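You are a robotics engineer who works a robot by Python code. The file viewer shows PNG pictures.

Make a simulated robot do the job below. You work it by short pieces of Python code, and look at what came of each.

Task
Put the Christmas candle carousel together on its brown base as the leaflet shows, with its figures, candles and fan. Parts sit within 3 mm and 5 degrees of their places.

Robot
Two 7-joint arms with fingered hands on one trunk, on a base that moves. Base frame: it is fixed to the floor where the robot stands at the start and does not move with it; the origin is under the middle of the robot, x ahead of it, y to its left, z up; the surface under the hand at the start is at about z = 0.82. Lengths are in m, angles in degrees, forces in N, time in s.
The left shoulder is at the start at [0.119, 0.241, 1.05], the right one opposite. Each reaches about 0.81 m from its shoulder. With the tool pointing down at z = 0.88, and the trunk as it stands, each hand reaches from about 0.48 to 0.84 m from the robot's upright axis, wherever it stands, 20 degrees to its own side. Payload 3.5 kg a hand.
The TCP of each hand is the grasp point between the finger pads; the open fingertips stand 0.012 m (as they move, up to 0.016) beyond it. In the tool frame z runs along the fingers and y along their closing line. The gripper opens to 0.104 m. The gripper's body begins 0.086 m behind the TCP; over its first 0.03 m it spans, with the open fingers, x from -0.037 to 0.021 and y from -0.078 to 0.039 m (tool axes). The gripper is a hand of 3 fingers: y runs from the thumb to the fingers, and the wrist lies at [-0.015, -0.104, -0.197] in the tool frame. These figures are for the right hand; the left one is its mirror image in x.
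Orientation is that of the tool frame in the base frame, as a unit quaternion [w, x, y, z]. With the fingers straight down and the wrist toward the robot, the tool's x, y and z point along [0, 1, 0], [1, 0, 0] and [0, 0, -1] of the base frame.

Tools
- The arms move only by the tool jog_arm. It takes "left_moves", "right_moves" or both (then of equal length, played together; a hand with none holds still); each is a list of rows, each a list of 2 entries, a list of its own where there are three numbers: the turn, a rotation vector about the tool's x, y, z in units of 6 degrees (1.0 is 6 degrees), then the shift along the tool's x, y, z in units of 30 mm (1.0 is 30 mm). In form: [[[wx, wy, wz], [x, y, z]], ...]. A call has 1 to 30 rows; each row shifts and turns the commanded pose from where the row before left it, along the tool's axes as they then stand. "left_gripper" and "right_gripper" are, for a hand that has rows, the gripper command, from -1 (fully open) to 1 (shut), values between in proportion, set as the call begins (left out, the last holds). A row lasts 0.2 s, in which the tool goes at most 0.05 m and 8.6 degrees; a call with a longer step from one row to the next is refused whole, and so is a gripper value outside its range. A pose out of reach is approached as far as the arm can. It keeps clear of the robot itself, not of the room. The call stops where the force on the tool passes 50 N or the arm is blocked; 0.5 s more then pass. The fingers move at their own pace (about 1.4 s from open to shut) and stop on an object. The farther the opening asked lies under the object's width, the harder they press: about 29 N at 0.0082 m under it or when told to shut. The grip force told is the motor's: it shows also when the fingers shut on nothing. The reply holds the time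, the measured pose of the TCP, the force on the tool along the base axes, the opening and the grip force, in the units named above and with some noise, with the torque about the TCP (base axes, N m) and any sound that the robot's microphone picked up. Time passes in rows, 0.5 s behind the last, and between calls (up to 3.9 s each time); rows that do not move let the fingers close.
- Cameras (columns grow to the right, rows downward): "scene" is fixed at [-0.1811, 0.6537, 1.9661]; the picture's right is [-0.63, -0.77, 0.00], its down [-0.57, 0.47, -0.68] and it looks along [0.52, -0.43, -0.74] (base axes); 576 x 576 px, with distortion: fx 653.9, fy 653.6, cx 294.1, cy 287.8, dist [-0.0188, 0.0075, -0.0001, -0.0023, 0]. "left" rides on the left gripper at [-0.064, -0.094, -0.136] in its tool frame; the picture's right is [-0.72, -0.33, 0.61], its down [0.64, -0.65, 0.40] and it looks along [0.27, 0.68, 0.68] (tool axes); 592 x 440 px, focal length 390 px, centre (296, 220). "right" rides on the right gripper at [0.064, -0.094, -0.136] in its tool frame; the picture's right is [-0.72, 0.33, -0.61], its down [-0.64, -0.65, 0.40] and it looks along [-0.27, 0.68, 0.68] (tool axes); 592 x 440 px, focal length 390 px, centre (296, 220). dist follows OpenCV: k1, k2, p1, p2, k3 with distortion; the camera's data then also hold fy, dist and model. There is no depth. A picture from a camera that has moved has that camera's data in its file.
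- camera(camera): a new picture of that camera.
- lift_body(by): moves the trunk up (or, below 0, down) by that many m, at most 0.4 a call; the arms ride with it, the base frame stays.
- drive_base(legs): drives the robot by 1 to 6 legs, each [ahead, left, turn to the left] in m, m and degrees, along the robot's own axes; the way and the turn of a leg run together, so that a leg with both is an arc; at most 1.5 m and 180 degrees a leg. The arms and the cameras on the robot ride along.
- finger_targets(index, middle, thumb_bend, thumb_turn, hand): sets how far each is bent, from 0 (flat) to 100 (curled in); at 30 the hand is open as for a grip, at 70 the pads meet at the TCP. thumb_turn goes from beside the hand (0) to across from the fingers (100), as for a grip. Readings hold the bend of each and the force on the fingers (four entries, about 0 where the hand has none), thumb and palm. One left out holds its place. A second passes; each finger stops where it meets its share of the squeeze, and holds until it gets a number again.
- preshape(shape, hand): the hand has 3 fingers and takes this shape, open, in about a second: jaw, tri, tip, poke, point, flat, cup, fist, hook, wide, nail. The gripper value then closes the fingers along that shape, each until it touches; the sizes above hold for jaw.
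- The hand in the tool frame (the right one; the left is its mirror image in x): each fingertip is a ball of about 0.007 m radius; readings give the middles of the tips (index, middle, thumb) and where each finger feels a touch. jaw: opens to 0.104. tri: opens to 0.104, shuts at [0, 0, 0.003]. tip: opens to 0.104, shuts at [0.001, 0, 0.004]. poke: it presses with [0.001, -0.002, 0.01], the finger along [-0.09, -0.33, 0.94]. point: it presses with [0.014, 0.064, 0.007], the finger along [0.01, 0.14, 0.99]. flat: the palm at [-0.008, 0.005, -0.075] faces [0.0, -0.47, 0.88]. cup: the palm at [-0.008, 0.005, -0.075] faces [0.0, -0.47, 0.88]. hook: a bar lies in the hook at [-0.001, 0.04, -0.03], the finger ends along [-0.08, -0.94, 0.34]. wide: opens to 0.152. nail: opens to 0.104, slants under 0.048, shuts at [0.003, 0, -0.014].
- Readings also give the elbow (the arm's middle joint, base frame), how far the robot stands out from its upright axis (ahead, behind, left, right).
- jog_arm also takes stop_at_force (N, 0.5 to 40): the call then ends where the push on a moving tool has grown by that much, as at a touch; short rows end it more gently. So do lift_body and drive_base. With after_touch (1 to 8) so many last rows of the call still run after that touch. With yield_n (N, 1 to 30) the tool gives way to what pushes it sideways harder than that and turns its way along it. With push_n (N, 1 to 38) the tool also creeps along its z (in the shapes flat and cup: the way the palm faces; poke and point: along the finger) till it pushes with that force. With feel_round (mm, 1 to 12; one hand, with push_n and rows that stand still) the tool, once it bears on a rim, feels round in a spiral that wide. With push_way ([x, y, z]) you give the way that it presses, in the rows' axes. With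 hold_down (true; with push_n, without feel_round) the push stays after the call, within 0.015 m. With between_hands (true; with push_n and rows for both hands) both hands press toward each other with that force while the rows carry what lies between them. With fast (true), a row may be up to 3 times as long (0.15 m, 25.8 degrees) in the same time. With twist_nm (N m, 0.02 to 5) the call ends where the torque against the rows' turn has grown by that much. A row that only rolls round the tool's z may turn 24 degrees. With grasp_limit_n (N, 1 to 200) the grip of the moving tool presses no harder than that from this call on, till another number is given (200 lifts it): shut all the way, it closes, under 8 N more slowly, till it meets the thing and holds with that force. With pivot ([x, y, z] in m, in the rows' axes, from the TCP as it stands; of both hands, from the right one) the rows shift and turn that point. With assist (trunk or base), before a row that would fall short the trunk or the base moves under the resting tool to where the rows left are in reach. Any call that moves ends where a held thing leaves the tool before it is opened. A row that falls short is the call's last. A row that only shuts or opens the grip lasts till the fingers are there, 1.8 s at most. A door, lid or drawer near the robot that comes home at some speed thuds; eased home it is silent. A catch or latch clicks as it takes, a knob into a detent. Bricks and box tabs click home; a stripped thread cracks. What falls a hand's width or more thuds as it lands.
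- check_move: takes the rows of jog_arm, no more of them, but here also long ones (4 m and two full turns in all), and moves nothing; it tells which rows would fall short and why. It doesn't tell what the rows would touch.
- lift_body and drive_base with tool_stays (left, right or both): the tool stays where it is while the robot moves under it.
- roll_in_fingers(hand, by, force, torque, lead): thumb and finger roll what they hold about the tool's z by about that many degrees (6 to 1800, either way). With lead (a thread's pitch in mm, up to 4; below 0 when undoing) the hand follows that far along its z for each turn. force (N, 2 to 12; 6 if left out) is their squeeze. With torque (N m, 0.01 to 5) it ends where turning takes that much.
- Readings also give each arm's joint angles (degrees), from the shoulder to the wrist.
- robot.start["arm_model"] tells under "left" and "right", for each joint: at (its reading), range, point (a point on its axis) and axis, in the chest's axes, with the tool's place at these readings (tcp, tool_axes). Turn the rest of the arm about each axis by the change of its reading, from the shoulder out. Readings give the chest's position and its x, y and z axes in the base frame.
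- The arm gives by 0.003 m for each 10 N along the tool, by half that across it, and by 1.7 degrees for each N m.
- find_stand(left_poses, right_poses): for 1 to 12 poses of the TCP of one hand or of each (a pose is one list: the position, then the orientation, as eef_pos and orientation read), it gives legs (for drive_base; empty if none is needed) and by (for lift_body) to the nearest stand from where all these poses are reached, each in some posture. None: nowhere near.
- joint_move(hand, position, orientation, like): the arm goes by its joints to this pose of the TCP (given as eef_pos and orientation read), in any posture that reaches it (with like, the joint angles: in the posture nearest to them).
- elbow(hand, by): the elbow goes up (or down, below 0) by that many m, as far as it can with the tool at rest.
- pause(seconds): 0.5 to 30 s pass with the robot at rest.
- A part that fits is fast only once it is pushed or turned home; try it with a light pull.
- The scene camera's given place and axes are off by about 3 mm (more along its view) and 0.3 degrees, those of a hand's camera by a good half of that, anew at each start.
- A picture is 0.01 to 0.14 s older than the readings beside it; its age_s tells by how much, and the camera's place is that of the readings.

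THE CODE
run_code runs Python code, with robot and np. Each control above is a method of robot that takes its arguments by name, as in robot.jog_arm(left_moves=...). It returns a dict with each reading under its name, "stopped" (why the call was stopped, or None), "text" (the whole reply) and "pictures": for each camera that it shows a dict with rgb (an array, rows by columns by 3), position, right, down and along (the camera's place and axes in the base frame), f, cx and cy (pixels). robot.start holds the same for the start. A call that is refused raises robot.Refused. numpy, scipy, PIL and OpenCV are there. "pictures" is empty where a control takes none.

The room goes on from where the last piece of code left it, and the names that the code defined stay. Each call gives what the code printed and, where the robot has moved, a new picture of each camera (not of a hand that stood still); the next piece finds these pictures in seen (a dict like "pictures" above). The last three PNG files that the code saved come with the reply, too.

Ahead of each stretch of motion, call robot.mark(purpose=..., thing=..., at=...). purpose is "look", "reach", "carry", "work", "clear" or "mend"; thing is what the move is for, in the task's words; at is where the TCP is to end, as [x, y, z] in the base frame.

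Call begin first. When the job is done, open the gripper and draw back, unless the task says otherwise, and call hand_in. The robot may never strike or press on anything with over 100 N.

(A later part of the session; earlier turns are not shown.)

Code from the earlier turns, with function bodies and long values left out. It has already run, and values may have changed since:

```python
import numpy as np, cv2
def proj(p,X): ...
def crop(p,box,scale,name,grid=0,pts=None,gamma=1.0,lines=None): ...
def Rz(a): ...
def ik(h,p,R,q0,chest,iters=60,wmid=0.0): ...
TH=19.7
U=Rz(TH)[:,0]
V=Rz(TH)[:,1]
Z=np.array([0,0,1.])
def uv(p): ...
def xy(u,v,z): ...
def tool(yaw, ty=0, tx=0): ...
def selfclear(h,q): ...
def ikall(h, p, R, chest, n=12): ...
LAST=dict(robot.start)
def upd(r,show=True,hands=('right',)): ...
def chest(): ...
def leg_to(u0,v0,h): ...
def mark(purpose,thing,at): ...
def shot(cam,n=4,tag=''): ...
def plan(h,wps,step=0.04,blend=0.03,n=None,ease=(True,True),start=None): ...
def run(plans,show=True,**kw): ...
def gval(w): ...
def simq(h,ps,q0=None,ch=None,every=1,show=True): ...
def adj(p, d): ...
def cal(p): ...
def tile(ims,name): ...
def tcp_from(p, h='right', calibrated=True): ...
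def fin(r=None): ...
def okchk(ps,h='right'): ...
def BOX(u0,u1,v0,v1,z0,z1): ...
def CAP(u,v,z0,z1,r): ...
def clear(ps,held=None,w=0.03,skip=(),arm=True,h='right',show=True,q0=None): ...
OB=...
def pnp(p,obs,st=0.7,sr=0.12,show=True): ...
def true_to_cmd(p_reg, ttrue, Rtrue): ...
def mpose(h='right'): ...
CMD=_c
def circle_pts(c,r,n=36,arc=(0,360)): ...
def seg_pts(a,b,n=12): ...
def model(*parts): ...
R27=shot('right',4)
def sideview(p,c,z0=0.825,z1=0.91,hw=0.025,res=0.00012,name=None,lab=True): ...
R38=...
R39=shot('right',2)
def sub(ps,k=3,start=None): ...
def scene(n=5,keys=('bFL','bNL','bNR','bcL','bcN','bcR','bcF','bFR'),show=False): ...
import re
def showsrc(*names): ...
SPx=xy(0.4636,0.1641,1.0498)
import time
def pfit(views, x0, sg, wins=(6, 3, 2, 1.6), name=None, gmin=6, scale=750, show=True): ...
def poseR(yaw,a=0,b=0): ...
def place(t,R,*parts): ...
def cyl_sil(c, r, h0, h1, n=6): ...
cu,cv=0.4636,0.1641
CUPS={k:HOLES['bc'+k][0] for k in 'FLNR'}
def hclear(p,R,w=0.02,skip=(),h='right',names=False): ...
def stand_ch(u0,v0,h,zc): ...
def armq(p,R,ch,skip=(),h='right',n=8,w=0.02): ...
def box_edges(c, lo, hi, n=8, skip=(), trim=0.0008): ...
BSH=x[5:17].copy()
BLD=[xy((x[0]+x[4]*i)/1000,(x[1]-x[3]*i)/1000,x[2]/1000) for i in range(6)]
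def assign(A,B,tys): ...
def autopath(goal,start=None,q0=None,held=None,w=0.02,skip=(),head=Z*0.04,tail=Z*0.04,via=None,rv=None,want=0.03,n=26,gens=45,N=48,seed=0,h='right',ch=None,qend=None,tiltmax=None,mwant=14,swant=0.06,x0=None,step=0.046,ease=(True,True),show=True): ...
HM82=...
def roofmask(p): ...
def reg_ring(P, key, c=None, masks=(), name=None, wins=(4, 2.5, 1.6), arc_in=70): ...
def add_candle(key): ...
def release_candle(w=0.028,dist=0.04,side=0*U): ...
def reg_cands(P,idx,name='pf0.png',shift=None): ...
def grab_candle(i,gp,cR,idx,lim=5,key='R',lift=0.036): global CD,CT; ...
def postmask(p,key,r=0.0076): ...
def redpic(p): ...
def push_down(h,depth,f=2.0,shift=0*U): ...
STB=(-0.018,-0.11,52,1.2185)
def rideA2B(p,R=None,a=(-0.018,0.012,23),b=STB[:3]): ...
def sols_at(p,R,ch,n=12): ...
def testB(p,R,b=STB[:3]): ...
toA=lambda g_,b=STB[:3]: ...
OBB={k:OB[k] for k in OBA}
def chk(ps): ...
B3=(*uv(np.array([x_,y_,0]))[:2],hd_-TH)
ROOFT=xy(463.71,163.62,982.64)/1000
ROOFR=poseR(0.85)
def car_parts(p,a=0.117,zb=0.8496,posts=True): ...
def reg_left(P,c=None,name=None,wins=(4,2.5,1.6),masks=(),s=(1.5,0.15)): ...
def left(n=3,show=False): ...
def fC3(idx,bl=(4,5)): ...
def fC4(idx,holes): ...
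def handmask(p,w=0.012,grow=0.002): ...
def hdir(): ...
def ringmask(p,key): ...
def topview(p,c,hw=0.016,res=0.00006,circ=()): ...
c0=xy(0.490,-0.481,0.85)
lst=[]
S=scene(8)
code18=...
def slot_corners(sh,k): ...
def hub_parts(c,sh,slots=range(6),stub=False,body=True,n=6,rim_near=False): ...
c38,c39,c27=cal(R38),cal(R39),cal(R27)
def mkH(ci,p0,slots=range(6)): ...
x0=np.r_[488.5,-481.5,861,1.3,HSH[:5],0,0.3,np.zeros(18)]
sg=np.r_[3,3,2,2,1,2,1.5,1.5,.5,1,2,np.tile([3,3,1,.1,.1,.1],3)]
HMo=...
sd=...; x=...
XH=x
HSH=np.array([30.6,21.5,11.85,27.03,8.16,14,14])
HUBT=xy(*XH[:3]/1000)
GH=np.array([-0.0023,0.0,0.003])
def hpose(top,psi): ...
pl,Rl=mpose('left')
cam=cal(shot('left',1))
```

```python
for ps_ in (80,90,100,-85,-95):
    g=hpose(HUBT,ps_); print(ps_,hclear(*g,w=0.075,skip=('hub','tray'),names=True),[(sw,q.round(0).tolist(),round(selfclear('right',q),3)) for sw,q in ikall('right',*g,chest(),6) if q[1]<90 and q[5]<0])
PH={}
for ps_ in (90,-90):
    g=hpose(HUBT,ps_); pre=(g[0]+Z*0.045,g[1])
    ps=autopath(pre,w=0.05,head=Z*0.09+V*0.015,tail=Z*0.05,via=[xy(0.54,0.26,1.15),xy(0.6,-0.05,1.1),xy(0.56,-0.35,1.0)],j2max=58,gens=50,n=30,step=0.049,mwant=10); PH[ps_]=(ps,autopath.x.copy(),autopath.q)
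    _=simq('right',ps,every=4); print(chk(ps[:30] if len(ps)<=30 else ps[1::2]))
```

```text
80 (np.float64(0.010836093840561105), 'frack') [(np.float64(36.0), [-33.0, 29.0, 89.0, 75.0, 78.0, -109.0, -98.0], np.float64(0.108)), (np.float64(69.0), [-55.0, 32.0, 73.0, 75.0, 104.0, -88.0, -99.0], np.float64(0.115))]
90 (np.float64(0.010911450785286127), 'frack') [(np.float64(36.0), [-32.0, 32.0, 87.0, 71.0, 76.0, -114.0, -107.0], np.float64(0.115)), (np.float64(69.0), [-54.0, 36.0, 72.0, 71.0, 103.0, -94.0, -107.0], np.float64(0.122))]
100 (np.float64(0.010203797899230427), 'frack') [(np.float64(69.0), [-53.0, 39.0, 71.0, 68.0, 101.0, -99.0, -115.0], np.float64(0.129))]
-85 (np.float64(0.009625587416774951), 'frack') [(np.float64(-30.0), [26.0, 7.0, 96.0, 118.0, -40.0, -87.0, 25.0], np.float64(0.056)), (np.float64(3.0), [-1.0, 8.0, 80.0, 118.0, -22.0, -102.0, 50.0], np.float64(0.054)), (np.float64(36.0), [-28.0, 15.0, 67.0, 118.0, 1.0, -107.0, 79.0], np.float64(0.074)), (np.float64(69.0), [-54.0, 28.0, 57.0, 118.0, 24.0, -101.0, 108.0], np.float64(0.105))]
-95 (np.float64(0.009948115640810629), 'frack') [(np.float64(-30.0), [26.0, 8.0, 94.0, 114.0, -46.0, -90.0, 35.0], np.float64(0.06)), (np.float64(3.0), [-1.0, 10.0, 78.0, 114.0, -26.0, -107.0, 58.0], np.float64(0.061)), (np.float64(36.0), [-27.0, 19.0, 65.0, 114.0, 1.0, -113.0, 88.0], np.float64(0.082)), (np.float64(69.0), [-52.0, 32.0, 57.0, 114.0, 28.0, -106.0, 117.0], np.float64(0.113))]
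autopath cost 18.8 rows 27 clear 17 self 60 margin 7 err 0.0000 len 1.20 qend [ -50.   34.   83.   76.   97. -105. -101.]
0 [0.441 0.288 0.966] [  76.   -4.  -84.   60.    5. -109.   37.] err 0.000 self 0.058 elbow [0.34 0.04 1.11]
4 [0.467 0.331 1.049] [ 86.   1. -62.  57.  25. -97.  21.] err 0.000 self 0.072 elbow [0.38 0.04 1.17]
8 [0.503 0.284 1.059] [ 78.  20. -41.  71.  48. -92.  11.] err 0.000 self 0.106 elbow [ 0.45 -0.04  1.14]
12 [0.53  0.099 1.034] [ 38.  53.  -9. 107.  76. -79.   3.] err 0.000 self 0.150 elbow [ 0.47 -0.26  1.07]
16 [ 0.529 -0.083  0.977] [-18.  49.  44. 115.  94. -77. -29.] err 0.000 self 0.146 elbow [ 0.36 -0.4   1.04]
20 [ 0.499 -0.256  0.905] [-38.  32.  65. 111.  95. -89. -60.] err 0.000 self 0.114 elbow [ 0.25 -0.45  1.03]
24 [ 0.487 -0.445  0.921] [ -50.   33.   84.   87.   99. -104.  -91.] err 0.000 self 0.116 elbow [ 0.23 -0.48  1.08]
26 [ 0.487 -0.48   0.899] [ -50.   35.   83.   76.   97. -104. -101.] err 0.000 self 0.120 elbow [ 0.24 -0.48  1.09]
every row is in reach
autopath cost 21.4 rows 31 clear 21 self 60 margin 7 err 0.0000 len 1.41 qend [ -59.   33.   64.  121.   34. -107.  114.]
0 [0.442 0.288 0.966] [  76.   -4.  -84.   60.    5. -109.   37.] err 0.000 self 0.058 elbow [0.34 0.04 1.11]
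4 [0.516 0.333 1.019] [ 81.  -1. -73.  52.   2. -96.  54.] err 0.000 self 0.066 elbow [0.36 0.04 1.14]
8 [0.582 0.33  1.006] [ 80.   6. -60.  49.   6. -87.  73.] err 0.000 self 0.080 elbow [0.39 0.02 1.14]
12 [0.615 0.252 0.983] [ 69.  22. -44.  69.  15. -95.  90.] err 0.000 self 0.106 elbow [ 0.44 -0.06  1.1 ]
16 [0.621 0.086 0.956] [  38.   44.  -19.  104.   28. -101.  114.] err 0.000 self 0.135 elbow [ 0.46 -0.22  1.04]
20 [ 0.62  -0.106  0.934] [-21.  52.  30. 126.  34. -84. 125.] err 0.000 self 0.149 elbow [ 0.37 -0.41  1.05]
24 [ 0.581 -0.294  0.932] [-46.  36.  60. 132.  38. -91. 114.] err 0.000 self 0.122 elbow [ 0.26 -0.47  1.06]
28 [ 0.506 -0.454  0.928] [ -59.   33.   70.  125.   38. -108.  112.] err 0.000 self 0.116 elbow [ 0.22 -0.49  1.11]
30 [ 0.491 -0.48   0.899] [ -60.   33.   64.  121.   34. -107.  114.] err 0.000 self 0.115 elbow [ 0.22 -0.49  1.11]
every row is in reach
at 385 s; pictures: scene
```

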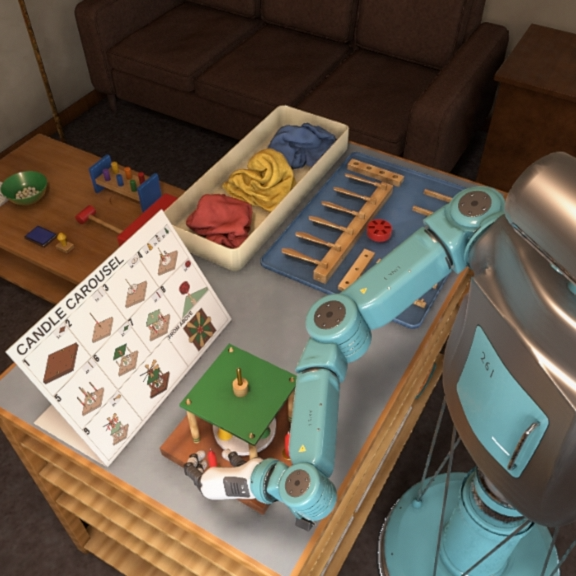

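```python
def armq2(ps,ch,skip=()):
    o=[armq(p,R,ch,skip=('lfing','lthumb','hub')+tuple(skip),n=6) for p,R in ps]; return min(a[0] if a else -9 for a in o)
def blade_scores(ch,tys=(0,)):
    A={};B={}
    for s in (1,-1):
        for ty in tys:
            for phi in (30,90,150,-150,-90,-30):
                R=tool(TH+phi+90*s,ty); p=xy(cu+0.024*np.cos(np.radians(phi)),cv+0.024*np.sin(np.radians(phi)),1.11); A[phi,s,ty]=armq2([(p,R)],ch)
            for i in range(6):
                R=tool(TH+90*s,ty); B[i,s,ty]=armq2([(BLD[i]+U*0.004,R),(BLD[i]+U*0.004+Z*0.05,R)],ch)
    return A,B
t0=time.time()
for st in [(B3[0],B3[1],52,1.2185),(-0.018,-0.11,35,1.2185),(-0.018,-0.11,25,1.2185),(-0.018,-0.06,25,1.2185),(-0.018,-0.06,15,1.2185),(-0.018,0.012,23,1.2185),(-0.018,-0.06,33,1.2185),(-0.018,-0.08,30,1.27)]:
    ch=stand_ch(*st); A,B=blade_scores(ch)
    print(st,round(time.time()-t0)); print('   place',{k[:2]:int(v) for k,v in A.items()}); print('   pick ',{k[:2]:int(v) for k,v in B.items()})
    print('   hub',[int(armq2([hpose(HUBT,p_),hpose(HUBT+Z*0.05,p_)],ch)) for p_ in (-90,90)],assign(A,B,(0,)))
```

```text
(np.float64(-0.016615659988889198), np.float64(-0.10929597359067544), 52, 1.2185) 0
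   place {(30, 1): 35, (90, 1): 12, (150, 1): -9, (-150, 1): 7, (-90, 1): 12, (-30, 1): 29, (30, -1): 6, (90, -1): 16, (150, -1): 28, (-150, -1): 36, (-90, -1): 17, (-30, -1): -9}
   pick  {(0, 1): 11, (1, 1): 9, (2, 1): 8, (3, 1): 8, (4, 1): -9, (5, 1): -9, (0, -1): -5, (1, -1): 3, (2, -1): 14, (3, -1): 19, (4, -1): 24, (5, -1): 30}
   hub [11, 6] [(30, 11, 1, 0), (-30, 9, 1, 0), (90, 14, -1, 0), (-90, 17, -1, 0), (150, 24, -1, 0), (-150, 30, -1, 0)]
(-0.018, -0.11, 35, 1.2185) 1
   place {(30, 1): 35, (90, 1): -9, (150, 1): -9, (-150, 1): -6, (-90, 1): 18, (-30, 1): 46, (30, -1): -9, (90, -1): 12, (150, -1): 41, (-150, -1): 35, (-90, -1): -9, (-30, -1): -9}
   pick  {(0, 1): 40, (1, 1): 34, (2, 1): 28, (3, 1): 21, (4, 1): -9, (5, 1): -9, (0, -1): 9, (1, -1): 12, (2, -1): 8, (3, -1): 13, (4, -1): 22, (5, -1): 27}
   hub [3, 18] [(-30, 40, 1, 0), (30, 34, 1, 0), (-90, 18, 1, 0), (90, 12, -1, 0), (150, 22, -1, 0), (-150, 27, -1, 0)]
(-0.018, -0.11, 25, 1.2185) 1
   place {(30, 1): 8, (90, 1): -9, (150, 1): -9, (-150, 1): -9, (-90, 1): 13, (-30, 1): 30, (30, -1): -9, (90, -1): 0, (150, -1): 25, (-150, -1): 24, (-90, -1): -9, (-30, -1): -9}
   pick  {(0, 1): 41, (1, 1): 35, (2, 1): 29, (3, 1): 33, (4, 1): -9, (5, 1): -9, (0, -1): 8, (1, -1): 11, (2, -1): 15, (3, -1): 19, (4, -1): 22, (5, -1): 27}
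   hub [-3, 27] [(30, 8, 1, 0), (90, 0, -1, 0), (-90, 13, 1, 0), (-30, 30, 1, 0), (-150, 22, -1, 0), (150, 25, -1, 0)]
(-0.018, -0.06, 25, 1.2185) 2
   place {(30, 1): 27, (90, 1): -9, (150, 1): -9, (-150, 1): -12, (-90, 1): 13, (-30, 1): 40, (30, -1): -9, (90, -1): 13, (150, -1): 35, (-150, -1): 35, (-90, -1): -9, (-30, -1): -9}
   pick  {(0, 1): 37, (1, 1): 31, (2, 1): 39, (3, 1): 12, (4, 1): -9, (5, 1): -9, (0, -1): 10, (1, -1): 14, (2, -1): 18, (3, -1): 20, (4, -1): 25, (5, -1): 31}
   hub [5, 22] [(30, 27, 1, 0), (-90, 13, 1, 0), (-30, 39, 1, 0), (90, 13, -1, 0), (150, 25, -1, 0), (-150, 31, -1, 0)]
(-0.018, -0.06, 15, 1.2185) 2
   place {(30, 1): -9, (90, 1): -9, (150, 1): -9, (-150, 1): -9, (-90, 1): 8, (-30, 1): 24, (30, -1): -9, (90, -1): -4, (150, -1): 20, (-150, -1): 15, (-90, -1): -9, (-30, -1): -9}
   pick  {(0, 1): 38, (1, 1): 39, (2, 1): 30, (3, 1): -9, (4, 1): -9, (5, 1): -9, (0, -1): 10, (1, -1): 13, (2, -1): 17, (3, -1): 23, (4, -1): 29, (5, -1): 36}
   hub [20, 39] [(30, -9, 1, 0), (-90, 8, 1, 0), (-30, 24, 1, 0), (90, -4, -1, 0), (-150, 15, -1, 0), (150, 20, -1, 0)]
(-0.018, 0.012, 23, 1.2185) 2
   place {(30, 1): 38, (90, 1): -9, (150, 1): -9, (-150, 1): 3, (-90, 1): 24, (-30, 1): 40, (30, -1): -2, (90, -1): 15, (150, -1): 36, (-150, -1): 39, (-90, -1): 10, (-30, -1): -9}
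   pick  {(0, 1): 31, (1, 1): 37, (2, 1): 9, (3, 1): -9, (4, 1): -9, (5, 1): -9, (0, -1): 14, (1, -1): 18, (2, -1): 19, (3, -1): 25, (4, -1): 31, (5, -1): 27}
   hub [15, 17] [(30, 31, 1, 0), (-30, 37, 1, 0), (90, 15, -1, 0), (-90, 10, -1, 0), (150, 31, -1, 0), (-150, 27, -1, 0)]
(-0.018, -0.06, 33, 1.2185) 3
   place {(30, 1): 42, (90, 1): -9, (150, 1): -9, (-150, 1): 3, (-90, 1): 24, (-30, 1): 41, (30, -1): -2, (90, -1): 15, (150, -1): 38, (-150, -1): 34, (-90, -1): 11, (-30, -1): -9}
   pick  {(0, 1): 36, (1, 1): 30, (2, 1): 23, (3, 1): 15, (4, 1): -9, (5, 1): -9, (0, -1): 11, (1, -1): 4, (2, -1): 14, (3, -1): 20, (4, -1): 25, (5, -1): 31}
   hub [9, 20] [(30, 36, 1, 0), (-30, 30, 1, 0), (-90, 23, 1, 0), (90, 15, -1, 0), (150, 25, -1, 0), (-150, 31, -1, 0)]
(-0.018, -0.08, 30, 1.27) 3
   place {(30, 1): 31, (90, 1): -9, (150, 1): -9, (-150, 1): -7, (-90, 1): 17, (-30, 1): 44, (30, -1): -9, (90, -1): 18, (150, -1): 40, (-150, -1): 40, (-90, -1): -9, (-30, -1): -9}
   pick  {(0, 1): 58, (1, 1): 49, (2, 1): 34, (3, 1): -9, (4, 1): -9, (5, 1): -9, (0, -1): 13, (1, -1): 16, (2, -1): 20, (3, -1): 26, (4, -1): 28, (5, -1): 37}
   hub [16, 25] [(30, 31, 1, 0), (-30, 44, 1, 0), (-90, 17, 1, 0), (90, 18, -1, 0), (150, 28, -1, 0), (-150, 37, -1, 0)]
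at 385 s; pictures: none, as the robot has not moved
```

```python
STC=(-0.018,-0.06,33,1.2185); chC=stand_ch(*STC)
gH=hpose(HUBT,90); preC=(gH[0]+Z*0.075,gH[1]); gB=rideA2B(*preC,a=STC[:3],b=B3); print(uv(gB[0]))
qe=sols_at(*preC,chC)[0]; print(qe.round(0))
ps=autopath(gB,w=0.05,head=Z*0.09+V*0.015,tail=Z*0.02,via=[xy(0.52,0.28,1.13),xy(0.58,0.0,1.08),xy(0.59,-0.22,1.0)],j2max=58,gens=50,n=28,step=0.048,mwant=12,want=0.035,qend=qe,qtol=15,qw=0.04)
qs=simq('right',ps,every=3); clear(sub(ps),None,0.076); print(okchk(ps[:30]))
# what follows in the new stand
qp=simq('right',[gH,(gH[0]+Z*0.04,gH[1])],q0=qs[-1],ch=chC)
```

```text
[ 0.5978 -0.3415  0.9292]
[ -39.   58.   64.   74.  102. -102.  -96.]
autopath cost 17.3 rows 25 clear 18 self 60 margin 8 err 0.0000 len 1.09 qend [ -37.   58.   64.   73.  101. -103.  -96.]
0 [0.441 0.288 0.965] [  76.   -4.  -84.   60.    5. -108.   37.] err 0.000 self 0.058 elbow [0.34 0.04 1.11]
3 [0.483 0.334 1.021] [ 84.  -1. -69.  53.  20. -94.  23.] err 0.000 self 0.068 elbow [0.37 0.04 1.16]
6 [0.53  0.35  1.023] [ 87.   4. -54.  38.  37. -77.   4.] err 0.000 self 0.077 elbow [0.39 0.03 1.18]
9 [0.577 0.299 1.009] [ 79.  19. -39.  46.  58. -74. -15.] err 0.000 self 0.106 elbow [ 0.45 -0.04  1.15]
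12 [0.606 0.163 0.989] [ 54.  42. -21.  71.  81. -74. -29.] err 0.000 self 0.137 elbow [ 0.48 -0.18  1.08]
15 [0.616 0.025 0.969] [ 24.  57.   2.  80. 105. -73. -50.] err 0.000 self 0.155 elbow [ 0.45 -0.3   1.07]
18 [ 0.611 -0.112  0.938] [ -8.  59.  29.  78. 116. -81. -70.] err 0.000 self 0.159 elbow [ 0.41 -0.38  1.07]
21 [ 0.6   -0.252  0.936] [-30.  58.  54.  78. 110. -95. -83.] err 0.000 self 0.160 elbow [ 0.38 -0.43  1.09]
24 [ 0.598 -0.341  0.929] [ -38.   58.   64.   73.  102. -102.  -96.] err 0.000 self 0.160 elbow [ 0.37 -0.44  1.11]
clear: hand-roof 4@3, hand-pNL 8@0, hand-pFL 34@30, hand-bl0 39@63, hand-bl1 44@74, hand-wL 47@0
True
0 [ 0.487 -0.48   0.854] [ -33.   56.   51.   66.  100.  -94. -104.] err 0.000 self 0.157 elbow [ 0.24 -0.49  1.09]
1 [ 0.487 -0.48   0.894] [ -37.   57.   58.   71.  102.  -98. -100.] err 0.000 self 0.158 elbow [ 0.24 -0.5   1.1 ]
at 385 s; pictures: scene
```

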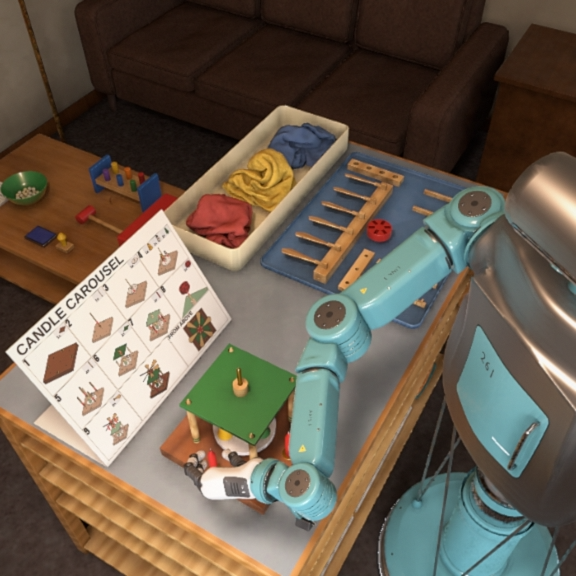

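```python
cl=clear(sub(ps),None,0.026); assert cl>0.018
mark('reach','hub',gH[0])
r=run({'right':ps}); fin()
leg=leg_to(*STC[:3]); print(leg)
r=robot.drive_base(legs=[leg]); upd(r)
x_,y_,hd_=LAST['robot x, y, heading']; C3=(*uv(np.array([x_,y_,0]))[:2],hd_-TH); print('stand',np.round(C3,4))
for h_ in CMD: CMD[h_]=mpose(h_)
print(uv(CMD['right'][0]),uv(preC[0]))
R108=shot('right',3); L108=shot('left',3); c=cal(R108)
P_,T_=place(HUBT,poseR(1.15),*hub_parts(poseR(1.15).T@(c['position']-HUBT),HSH)); crop(R108,(60,140,460,440),2.8,'r.png',pts=proj(c,P_[::5]))
print(uv(cal(L108)['position']))
```

```text
clear: hand-roof 21@2, hand-pNL 28@0, hand-wL 32@0, hand-pFL 43@31, hand-bl1 44@74, hand-bl0 44@74
t=389.9 stopped=None
  right uv [ 0.5977 -0.3411  0.9289] F [-0.3, 0.1, -0.1] M [0.01, -0.02, -0.01] w 0.0244 gf 0.0 q [-41.3, 59.4, 63.1, 72.1, 104.6, -100.0, -97.2]
  >> right joints allow a turn about the tool's z of: [170.0, -90.0]
   right n 25 meas-cmd mm [-0.  -0.2 -0.1] deg [0.12 0.04 0.26]
  tips [[0.0058, 0.0204, 0.0036], [-0.0112, 0.02, 0.0037], [-0.0002, -0.0221, 0.0029]] ff [0.0, 0.0, 0.0, 0.0, 0.0, 0.1] bend [60.0, 60.0, 61.0, 100.0] touch None
[0.03255013788682485, 0.03769628774566335, -19.099999999999994]
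t=391.2 stopped=None
  right uv [ 0.4851 -0.4824  0.9277] F [0.2, -0.5, -0.6] M [0.04, -0.02, -0.01] w 0.0244 gf 0.1 q [-41.3, 59.4, 63.0, 72.0, 104.5, -100.0, -97.2]
stand [-0.0221 -0.0574 32.8   ]
[ 0.4848 -0.4824  0.9283] [ 0.4866 -0.4804  0.9292]
[0.2127 0.4706 1.1   ]
at 391 s; pictures: scene, right, left, r.png
```

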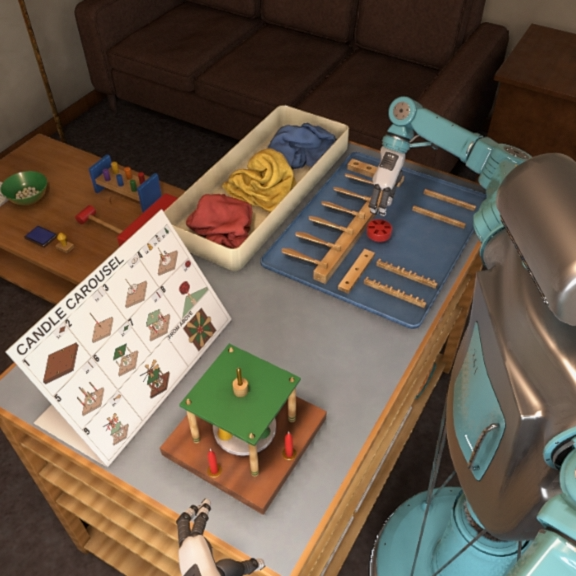

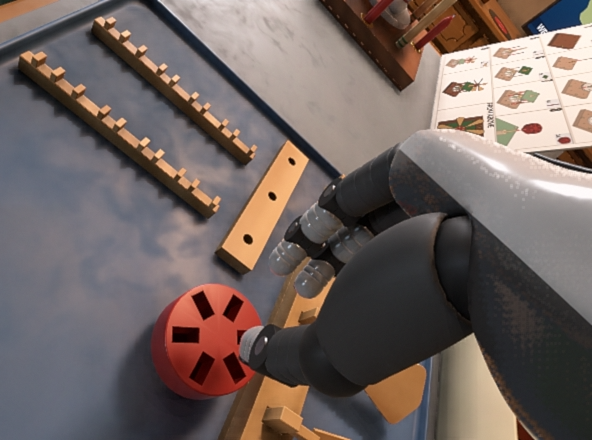

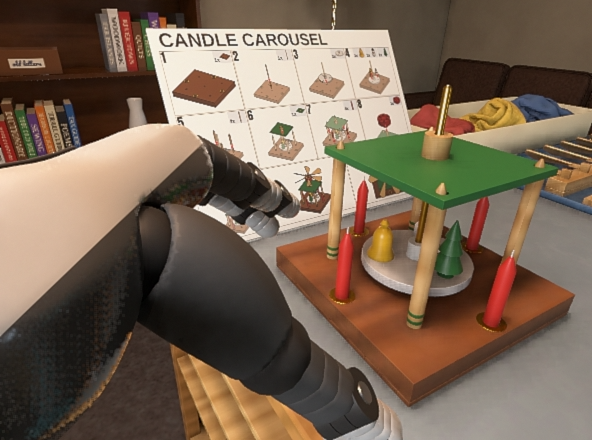

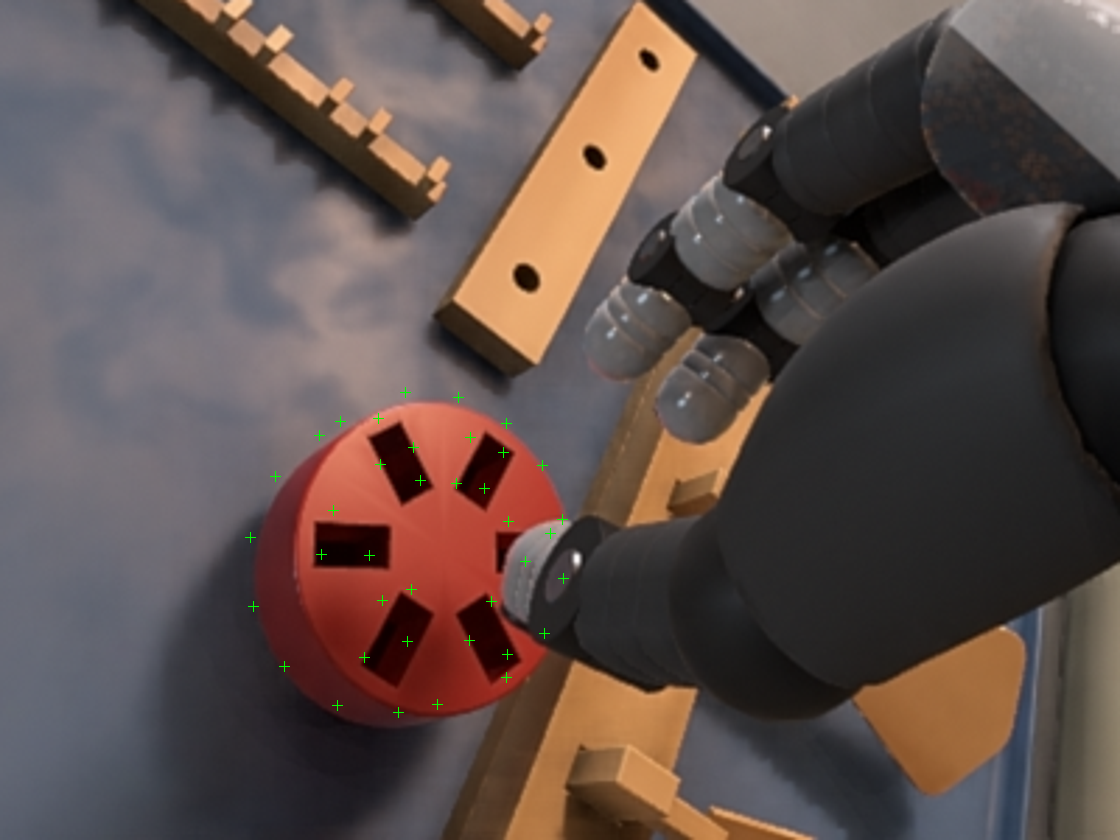

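```python
for k,o in OBB.items(): OB[k]=('c',rideA2B(o[1],a=STB[:3],b=C3),rideA2B(o[2],a=STB[:3],b=C3),o[3])
def car_parts(p,a=0.117,zb=0.8496,rings=''):
    c=p['position']; t=xy(0.4635,0.1641,zb); R=poseR(0); cl=R.T@(c-t); K=[(a,a),(-a,a),(-a,-a),(a,-a)]; fr=[cl[1]>a,-cl[0]>a,-cl[1]>a,cl[0]>a]; B=[]
    for i in range(4):
        if fr[i]: B.append(seg_pts((*K[i],0),(*K[(i+1)%4],0),30))
        if fr[i] or fr[i-1]: B.append(seg_pts((*K[i],-0.003),(*K[i],-0.022),6))
    out=[place(t,R,*B)]
    cl=ROOFR.T@(c-ROOFT); out.append(place(ROOFT,ROOFR,*box_edges(cl,(-0.0776,-0.0776,-0.0076),(0.0776,0.0776,0),14),*cyl_sil(cl,0.0132,0.002,0.02,6)))
    for k in 'LN': w=c-CUPS[k]; az=np.degrees(np.arctan2(w[1],w[0])); out.append(place(CUPS[k],np.eye(3),circle_pts((0,0,0),0.01335,18,(az-130,az+130))))
    return model(*out)
GL1,x,sd=reg_left(L108,name='pf0.png',wins=(6,3,1.6)); print(x.round(2),uv(GL1['position']))
c=pnp(cal(R108),[(HUBT,np.array([60+443/2.8,140+548/2.8]),1.0)],st=2,sr=0.1)
def fH(t,R,slots=range(6),**kw): return lambda x,p:(adj(p,x[:6]),)+place(t,R,*hub_parts(R.T@(p['position']-t),HSH,slots,**kw))
x,sd=pfit([(c,fH(HUBT,poseR(1.15)),[HM82])],np.zeros(6),[1.5,1.5,1.5,.15,.15,.15],wins=(5,3,2,1.6),name='pf1.png',scale=500); cR=adj(c,x); print(x.round(2),(uv(tcp_from(cR)[0]-mpose()[0])*1000).round(1))
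gg=true_to_cmd(cR,*gH); sh=cR['position']-cal(R108)['position']
ps=plan('right',[(gg[0]+Z*0.045,gg[1]),(gg[0]+Z*0.026,gg[1])],n=5,blend=0.02); 
r=run({'right':ps},right_gripper=gval(0.076)); fin()
```

```text
pfit med 0.16 n [252]
[ 1.25 -1.68  0.95 -0.16 -0.12  0.09] [0.2135 0.4687 1.1011]
  pnp right 1 [-1.12 -2.07  0.33  0.02 -0.01  0.01] res [0.3]
  pfit med 0.10 n [163]
[-0.07 -0.26  0.18 -0.01 -0.05 -0.05] [-2.3  0.1  0.7]
t=392.7 stopped=None
  right uv [ 0.4878 -0.4824  0.8799] F [0.0, 0.3, 0.3] M [-0.01, 0.04, 0.01] w 0.0786 gf 0.1 q [-36.0, 59.1, 52.7, 66.9, 103.5, -94.9, -102.6]
  >> right joints allow a turn about the tool's z of: [180.0, -90.0]
   right n 5 meas-cmd mm [-0.3 -1.  -0.6] deg [0.01 0.1  0.14]
  tips [[0.0062, 0.044, 0.0038], [-0.0108, 0.0452, 0.0043], [-0.0004, -0.0458, 0.0026]] ff [0.0, 0.0, 0.1, 0.1, 0.0, 0.1] bend [41.0, 41.0, 39.0, 99.0] touch None
at 393 s; pictures: scene, right, pf0.png, pf1.png
```

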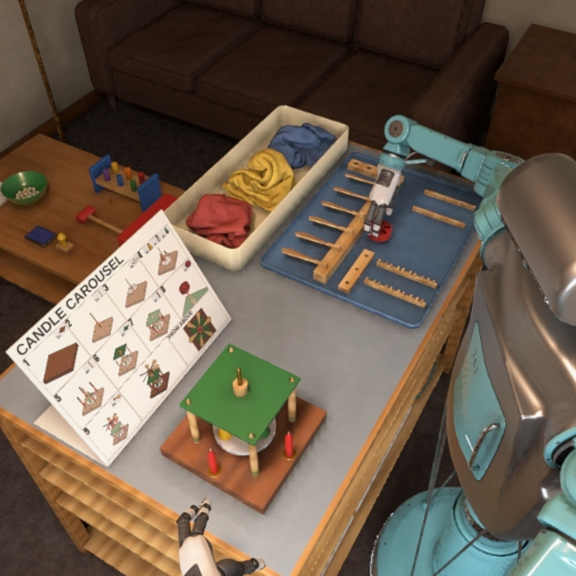

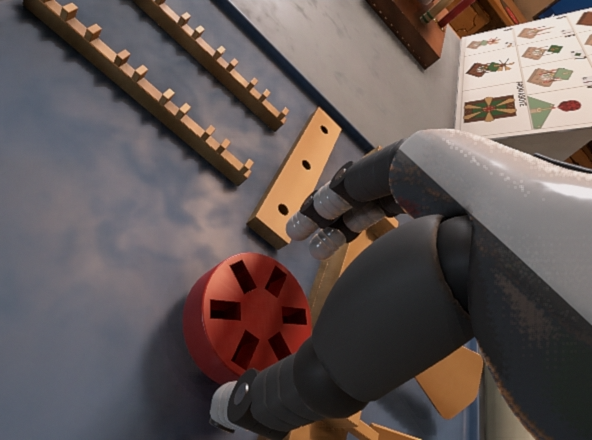

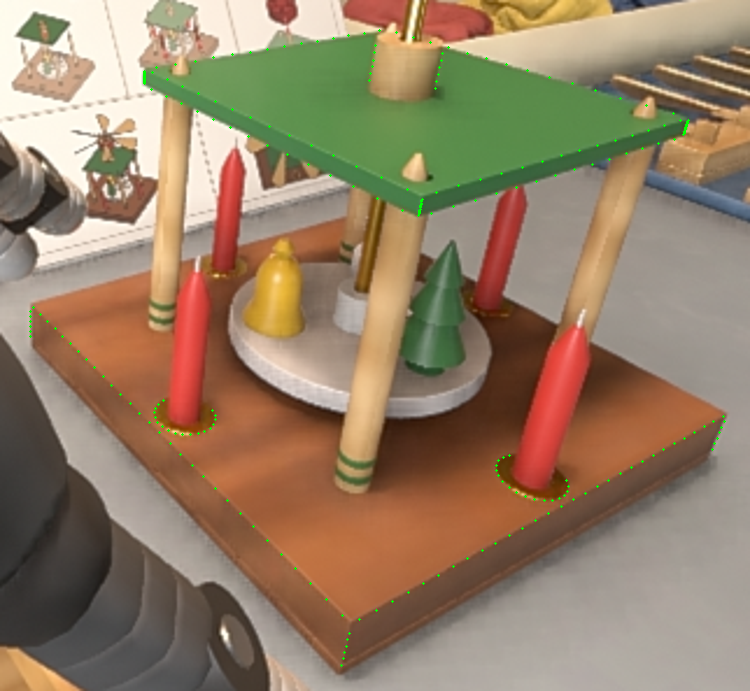

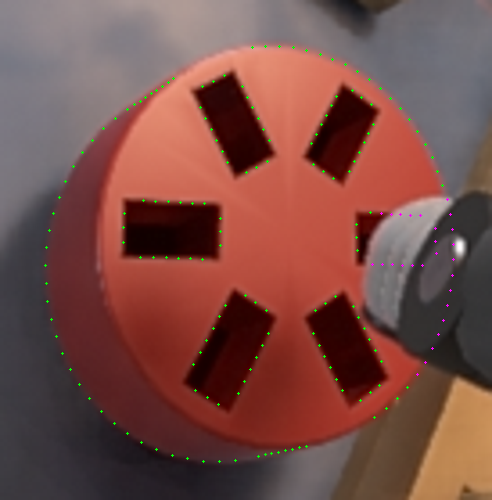

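```python
for n in ['plan','run','shut','autopath','hpose','fH','hub_parts','roof_world','move_body','tcp_for','true_to_cmd','pfit','handmask','blade_parts','push_down','fin','okchk','clear','hclear']:
    try:
        showsrc(n)
    except Exception as e:
        print(n,'ERR',e)
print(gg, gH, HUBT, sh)
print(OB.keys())
```

```text
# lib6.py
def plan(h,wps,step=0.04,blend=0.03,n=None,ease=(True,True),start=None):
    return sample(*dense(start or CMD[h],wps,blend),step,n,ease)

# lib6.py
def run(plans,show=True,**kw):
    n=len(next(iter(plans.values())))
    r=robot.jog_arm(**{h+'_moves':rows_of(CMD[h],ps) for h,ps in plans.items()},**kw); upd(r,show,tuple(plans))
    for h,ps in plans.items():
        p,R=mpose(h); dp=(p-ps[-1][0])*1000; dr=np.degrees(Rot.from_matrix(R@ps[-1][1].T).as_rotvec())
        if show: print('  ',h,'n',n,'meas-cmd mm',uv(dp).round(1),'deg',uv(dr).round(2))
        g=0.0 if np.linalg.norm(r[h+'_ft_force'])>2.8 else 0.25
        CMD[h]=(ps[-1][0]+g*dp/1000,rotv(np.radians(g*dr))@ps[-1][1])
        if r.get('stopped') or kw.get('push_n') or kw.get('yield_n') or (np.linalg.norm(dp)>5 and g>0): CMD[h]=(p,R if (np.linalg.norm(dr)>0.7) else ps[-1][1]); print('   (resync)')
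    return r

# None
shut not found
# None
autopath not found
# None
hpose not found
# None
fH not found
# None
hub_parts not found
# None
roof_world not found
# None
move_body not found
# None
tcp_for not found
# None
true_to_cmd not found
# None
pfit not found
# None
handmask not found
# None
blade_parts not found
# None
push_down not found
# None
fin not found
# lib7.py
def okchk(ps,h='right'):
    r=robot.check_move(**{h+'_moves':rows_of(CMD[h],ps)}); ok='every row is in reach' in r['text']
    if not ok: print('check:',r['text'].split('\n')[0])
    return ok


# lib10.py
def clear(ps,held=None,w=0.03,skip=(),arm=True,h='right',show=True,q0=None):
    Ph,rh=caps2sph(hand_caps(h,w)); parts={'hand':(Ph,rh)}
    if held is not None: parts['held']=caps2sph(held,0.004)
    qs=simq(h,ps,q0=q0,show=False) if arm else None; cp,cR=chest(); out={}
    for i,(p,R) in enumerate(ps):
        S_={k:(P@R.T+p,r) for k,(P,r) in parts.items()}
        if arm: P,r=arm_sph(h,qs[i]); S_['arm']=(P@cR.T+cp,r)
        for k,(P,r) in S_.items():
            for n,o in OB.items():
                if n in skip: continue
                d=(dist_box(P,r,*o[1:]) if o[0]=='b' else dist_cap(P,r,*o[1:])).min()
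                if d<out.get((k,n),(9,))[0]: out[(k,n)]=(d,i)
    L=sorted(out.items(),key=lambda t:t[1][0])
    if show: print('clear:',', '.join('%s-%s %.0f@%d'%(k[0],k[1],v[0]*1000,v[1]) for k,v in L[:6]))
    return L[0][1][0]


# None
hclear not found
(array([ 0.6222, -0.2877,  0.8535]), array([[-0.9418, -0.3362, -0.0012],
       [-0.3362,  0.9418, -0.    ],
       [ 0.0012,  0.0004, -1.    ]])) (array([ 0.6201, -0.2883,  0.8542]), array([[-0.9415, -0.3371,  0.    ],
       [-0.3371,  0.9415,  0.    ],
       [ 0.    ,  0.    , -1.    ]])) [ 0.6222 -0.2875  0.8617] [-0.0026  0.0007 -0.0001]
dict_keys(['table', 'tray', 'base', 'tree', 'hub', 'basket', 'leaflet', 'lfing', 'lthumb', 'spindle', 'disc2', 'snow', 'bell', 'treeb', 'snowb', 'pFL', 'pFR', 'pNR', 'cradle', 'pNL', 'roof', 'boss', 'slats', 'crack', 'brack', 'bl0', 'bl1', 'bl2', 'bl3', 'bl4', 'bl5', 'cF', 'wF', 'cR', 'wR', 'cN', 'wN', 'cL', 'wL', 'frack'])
at 393 s; pictures: none, as the robot has not moved
```

```python
import glob,os,re,inspect
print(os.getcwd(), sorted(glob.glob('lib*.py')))
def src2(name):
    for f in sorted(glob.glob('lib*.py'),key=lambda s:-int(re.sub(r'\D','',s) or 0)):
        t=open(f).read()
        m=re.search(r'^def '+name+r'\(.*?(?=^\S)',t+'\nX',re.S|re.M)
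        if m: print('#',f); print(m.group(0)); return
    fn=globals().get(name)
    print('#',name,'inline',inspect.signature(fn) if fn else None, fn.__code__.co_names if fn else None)
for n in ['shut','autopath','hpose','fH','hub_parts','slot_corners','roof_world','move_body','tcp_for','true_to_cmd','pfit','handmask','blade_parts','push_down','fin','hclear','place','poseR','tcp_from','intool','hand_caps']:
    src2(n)
```

```text
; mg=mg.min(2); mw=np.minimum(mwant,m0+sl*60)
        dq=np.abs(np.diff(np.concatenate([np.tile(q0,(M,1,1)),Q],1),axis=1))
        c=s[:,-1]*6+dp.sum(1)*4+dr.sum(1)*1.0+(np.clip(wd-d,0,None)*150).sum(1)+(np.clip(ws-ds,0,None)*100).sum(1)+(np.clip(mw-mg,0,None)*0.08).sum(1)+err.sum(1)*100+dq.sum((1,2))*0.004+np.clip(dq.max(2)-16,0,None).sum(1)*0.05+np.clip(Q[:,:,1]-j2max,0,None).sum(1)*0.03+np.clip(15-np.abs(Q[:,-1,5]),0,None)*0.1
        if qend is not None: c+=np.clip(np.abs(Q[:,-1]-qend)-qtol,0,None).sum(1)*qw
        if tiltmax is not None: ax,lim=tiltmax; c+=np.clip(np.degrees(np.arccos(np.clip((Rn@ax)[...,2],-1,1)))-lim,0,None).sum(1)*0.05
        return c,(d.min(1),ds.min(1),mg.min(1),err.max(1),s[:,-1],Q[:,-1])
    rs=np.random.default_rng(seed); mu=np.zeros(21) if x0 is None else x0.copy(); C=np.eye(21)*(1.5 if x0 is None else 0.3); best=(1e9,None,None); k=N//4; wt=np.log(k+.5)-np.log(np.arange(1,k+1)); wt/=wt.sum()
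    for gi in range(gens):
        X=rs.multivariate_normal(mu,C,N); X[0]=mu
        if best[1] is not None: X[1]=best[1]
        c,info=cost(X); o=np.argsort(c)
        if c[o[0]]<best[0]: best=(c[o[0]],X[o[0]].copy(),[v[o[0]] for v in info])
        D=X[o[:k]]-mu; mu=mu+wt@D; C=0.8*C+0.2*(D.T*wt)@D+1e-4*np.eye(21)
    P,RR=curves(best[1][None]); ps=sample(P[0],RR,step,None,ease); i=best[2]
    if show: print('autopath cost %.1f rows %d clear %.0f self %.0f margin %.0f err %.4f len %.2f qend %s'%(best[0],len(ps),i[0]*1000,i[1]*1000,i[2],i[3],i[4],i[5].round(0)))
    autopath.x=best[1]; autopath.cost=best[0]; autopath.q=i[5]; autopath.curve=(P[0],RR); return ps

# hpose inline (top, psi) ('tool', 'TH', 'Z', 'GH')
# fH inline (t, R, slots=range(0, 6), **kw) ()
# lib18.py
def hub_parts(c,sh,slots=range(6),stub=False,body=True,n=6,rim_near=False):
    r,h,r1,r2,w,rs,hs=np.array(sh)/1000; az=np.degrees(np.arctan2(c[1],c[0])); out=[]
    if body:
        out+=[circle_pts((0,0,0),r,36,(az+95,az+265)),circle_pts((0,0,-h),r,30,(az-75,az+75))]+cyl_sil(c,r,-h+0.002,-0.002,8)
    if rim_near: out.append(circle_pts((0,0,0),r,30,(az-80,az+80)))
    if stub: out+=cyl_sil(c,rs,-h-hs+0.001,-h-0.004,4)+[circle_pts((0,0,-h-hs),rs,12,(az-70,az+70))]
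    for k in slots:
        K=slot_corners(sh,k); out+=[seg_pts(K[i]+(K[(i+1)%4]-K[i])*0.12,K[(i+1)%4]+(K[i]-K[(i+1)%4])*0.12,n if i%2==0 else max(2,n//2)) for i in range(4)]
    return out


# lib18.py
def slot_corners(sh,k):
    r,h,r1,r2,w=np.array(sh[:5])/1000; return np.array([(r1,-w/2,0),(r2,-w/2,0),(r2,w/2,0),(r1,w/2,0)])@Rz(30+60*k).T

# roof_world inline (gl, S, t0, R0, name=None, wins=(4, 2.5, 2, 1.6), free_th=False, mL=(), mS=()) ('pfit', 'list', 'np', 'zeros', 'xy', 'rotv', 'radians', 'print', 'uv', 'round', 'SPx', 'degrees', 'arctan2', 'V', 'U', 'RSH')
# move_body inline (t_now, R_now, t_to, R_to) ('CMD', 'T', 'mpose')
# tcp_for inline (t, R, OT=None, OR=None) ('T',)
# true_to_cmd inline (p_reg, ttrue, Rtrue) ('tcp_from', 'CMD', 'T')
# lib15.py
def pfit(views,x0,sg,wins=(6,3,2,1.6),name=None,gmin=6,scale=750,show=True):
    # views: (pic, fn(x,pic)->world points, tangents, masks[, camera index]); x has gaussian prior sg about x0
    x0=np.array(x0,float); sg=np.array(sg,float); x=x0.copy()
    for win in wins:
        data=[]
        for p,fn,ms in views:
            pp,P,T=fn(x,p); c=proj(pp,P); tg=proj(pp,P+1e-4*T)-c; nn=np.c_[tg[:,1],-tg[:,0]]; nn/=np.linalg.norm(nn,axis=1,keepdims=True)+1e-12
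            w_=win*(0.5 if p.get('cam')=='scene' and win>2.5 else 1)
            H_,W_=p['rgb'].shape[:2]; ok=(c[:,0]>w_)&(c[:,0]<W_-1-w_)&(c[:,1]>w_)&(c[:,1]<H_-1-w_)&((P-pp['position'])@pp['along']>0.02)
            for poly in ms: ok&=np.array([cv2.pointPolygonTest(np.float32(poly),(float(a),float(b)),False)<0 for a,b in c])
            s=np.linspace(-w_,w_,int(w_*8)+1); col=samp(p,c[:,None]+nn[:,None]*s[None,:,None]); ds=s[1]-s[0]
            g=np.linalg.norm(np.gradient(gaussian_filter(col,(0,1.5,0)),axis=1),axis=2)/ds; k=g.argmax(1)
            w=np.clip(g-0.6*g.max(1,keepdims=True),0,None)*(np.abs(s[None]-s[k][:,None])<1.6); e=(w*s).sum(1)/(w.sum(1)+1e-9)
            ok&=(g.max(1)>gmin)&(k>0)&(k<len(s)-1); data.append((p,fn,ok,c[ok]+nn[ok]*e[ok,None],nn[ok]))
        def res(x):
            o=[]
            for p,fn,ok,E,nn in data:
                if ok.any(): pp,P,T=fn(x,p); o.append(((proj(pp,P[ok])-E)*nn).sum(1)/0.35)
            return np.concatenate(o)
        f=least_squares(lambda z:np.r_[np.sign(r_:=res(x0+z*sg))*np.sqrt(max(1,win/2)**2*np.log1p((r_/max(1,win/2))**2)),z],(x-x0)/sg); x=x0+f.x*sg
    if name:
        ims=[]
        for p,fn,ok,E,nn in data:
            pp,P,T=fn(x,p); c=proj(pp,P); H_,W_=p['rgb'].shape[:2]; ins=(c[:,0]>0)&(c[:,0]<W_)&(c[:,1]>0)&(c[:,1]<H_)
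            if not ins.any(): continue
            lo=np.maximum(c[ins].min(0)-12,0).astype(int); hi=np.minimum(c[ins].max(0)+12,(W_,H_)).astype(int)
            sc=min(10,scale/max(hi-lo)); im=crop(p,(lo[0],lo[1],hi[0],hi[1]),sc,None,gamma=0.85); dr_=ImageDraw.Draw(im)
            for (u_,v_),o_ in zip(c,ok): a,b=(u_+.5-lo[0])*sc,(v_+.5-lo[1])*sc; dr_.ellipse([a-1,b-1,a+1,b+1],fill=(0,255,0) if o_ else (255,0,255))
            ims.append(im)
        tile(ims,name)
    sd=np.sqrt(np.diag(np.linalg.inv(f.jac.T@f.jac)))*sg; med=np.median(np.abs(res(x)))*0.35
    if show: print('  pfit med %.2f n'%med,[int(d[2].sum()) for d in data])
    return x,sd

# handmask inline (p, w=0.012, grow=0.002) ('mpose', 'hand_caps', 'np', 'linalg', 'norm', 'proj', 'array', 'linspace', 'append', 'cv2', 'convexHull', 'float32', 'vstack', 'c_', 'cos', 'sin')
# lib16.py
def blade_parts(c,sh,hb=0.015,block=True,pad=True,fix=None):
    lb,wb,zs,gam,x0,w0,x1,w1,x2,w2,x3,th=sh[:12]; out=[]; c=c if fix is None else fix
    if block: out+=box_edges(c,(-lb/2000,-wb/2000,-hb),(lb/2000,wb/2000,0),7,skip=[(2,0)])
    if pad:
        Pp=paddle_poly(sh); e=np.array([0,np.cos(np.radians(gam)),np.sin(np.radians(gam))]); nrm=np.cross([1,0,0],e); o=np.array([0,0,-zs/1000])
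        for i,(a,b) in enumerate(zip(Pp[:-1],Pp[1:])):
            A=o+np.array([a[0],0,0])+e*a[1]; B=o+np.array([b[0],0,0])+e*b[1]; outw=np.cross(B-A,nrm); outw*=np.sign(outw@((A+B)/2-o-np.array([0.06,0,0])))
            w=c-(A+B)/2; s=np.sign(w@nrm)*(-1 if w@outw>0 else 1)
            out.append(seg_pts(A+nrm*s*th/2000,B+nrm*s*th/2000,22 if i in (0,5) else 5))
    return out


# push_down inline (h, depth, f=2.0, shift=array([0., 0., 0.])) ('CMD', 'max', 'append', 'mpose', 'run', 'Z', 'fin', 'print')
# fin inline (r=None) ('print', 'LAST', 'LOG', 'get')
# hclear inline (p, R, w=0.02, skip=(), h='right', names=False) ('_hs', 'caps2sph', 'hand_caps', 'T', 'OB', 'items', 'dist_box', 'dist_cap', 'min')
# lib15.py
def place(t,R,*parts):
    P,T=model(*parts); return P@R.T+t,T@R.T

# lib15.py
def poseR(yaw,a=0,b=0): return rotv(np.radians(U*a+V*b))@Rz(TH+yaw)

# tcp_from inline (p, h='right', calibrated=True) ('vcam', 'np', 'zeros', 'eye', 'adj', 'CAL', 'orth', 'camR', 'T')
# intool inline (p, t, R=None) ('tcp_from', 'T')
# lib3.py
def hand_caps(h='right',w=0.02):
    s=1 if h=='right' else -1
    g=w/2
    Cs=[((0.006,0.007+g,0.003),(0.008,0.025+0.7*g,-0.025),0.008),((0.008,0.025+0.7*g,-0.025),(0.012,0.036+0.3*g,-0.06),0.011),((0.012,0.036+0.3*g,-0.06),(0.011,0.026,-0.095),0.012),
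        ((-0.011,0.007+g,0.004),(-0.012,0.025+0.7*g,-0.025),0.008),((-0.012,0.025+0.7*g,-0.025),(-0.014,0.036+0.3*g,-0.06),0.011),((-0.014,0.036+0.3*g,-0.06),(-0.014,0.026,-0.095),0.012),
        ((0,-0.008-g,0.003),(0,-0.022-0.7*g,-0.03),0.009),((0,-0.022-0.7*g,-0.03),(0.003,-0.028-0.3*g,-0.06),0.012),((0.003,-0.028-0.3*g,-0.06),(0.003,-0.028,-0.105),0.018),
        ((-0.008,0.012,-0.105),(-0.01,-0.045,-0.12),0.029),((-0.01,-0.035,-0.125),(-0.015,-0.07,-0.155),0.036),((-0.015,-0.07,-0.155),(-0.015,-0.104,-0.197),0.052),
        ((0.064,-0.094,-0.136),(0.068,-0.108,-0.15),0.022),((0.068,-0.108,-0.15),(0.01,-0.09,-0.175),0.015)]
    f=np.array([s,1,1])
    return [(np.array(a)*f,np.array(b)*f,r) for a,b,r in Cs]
at 393 s; pictures: none, as the robot has not moved
```

```python
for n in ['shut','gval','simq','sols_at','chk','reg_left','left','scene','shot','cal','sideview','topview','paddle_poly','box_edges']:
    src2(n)
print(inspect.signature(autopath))
print(BSH, HSH); print([uv(b).round(4) for b in BLD])
```

```text
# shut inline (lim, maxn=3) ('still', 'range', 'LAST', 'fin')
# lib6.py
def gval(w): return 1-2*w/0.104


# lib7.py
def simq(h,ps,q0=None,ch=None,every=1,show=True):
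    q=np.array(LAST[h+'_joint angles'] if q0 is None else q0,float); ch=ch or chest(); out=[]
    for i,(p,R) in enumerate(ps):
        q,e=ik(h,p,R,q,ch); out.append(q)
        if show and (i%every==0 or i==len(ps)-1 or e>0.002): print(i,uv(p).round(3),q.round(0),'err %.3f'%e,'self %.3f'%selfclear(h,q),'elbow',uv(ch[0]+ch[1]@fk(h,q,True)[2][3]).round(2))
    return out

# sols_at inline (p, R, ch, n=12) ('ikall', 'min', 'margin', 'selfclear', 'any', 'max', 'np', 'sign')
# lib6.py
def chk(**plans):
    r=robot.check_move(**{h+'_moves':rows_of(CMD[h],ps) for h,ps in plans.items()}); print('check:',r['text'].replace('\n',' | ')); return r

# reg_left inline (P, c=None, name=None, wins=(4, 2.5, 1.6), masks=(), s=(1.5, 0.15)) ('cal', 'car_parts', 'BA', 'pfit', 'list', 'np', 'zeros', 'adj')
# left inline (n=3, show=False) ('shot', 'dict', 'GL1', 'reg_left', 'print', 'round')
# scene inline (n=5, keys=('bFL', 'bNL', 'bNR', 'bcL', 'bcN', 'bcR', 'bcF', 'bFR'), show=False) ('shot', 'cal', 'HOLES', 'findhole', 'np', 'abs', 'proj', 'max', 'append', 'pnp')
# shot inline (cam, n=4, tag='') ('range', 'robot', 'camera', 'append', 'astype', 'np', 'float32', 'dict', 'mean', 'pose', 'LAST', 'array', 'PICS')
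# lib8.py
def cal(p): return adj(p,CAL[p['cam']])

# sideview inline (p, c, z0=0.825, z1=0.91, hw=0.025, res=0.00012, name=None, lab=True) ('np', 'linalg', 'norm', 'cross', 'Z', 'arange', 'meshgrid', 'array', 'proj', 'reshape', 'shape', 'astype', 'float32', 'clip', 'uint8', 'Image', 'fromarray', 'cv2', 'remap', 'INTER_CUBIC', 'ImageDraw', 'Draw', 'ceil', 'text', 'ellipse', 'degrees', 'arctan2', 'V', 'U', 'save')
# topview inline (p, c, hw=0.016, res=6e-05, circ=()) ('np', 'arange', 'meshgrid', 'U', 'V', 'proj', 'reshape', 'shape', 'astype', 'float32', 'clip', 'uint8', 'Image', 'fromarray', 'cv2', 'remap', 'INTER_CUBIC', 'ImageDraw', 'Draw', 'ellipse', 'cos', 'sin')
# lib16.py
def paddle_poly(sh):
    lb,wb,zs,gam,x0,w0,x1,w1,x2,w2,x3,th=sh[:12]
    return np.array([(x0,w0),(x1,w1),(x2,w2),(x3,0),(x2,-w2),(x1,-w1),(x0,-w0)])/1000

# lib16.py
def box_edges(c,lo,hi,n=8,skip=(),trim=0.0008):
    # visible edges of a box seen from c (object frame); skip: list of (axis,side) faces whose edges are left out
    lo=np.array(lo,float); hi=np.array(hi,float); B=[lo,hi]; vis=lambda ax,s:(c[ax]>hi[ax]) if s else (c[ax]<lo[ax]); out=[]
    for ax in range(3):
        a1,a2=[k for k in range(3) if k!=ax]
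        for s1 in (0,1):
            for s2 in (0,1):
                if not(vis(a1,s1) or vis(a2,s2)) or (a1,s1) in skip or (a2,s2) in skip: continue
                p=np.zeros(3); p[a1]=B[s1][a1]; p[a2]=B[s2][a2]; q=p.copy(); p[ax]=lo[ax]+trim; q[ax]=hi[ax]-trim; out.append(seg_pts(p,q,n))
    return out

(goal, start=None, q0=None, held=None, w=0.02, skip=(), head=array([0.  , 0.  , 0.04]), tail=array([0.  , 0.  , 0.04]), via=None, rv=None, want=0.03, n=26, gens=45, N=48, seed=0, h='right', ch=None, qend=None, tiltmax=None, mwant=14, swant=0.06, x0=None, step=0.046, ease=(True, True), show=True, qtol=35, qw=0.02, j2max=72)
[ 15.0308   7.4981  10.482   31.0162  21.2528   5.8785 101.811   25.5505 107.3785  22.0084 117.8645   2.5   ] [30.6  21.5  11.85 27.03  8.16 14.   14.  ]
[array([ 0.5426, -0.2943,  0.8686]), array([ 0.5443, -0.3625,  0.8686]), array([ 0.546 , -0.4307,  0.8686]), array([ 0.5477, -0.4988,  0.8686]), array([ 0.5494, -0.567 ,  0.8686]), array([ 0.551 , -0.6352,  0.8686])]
at 393 s; pictures: none, as the robot has not moved
```

```python
pr=shot('right',3); ps_=shot('scene',3); pl=shot('left',2)
crop(pr,(0,0,592,440),1.6,'a.png'); crop(ps_,(0,0,576,576),1.6,'b.png'); crop(pl,(0,0,592,440),1.6,'c.png')
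```

```text
at 393 s; pictures: a.png, b.png, c.png
```

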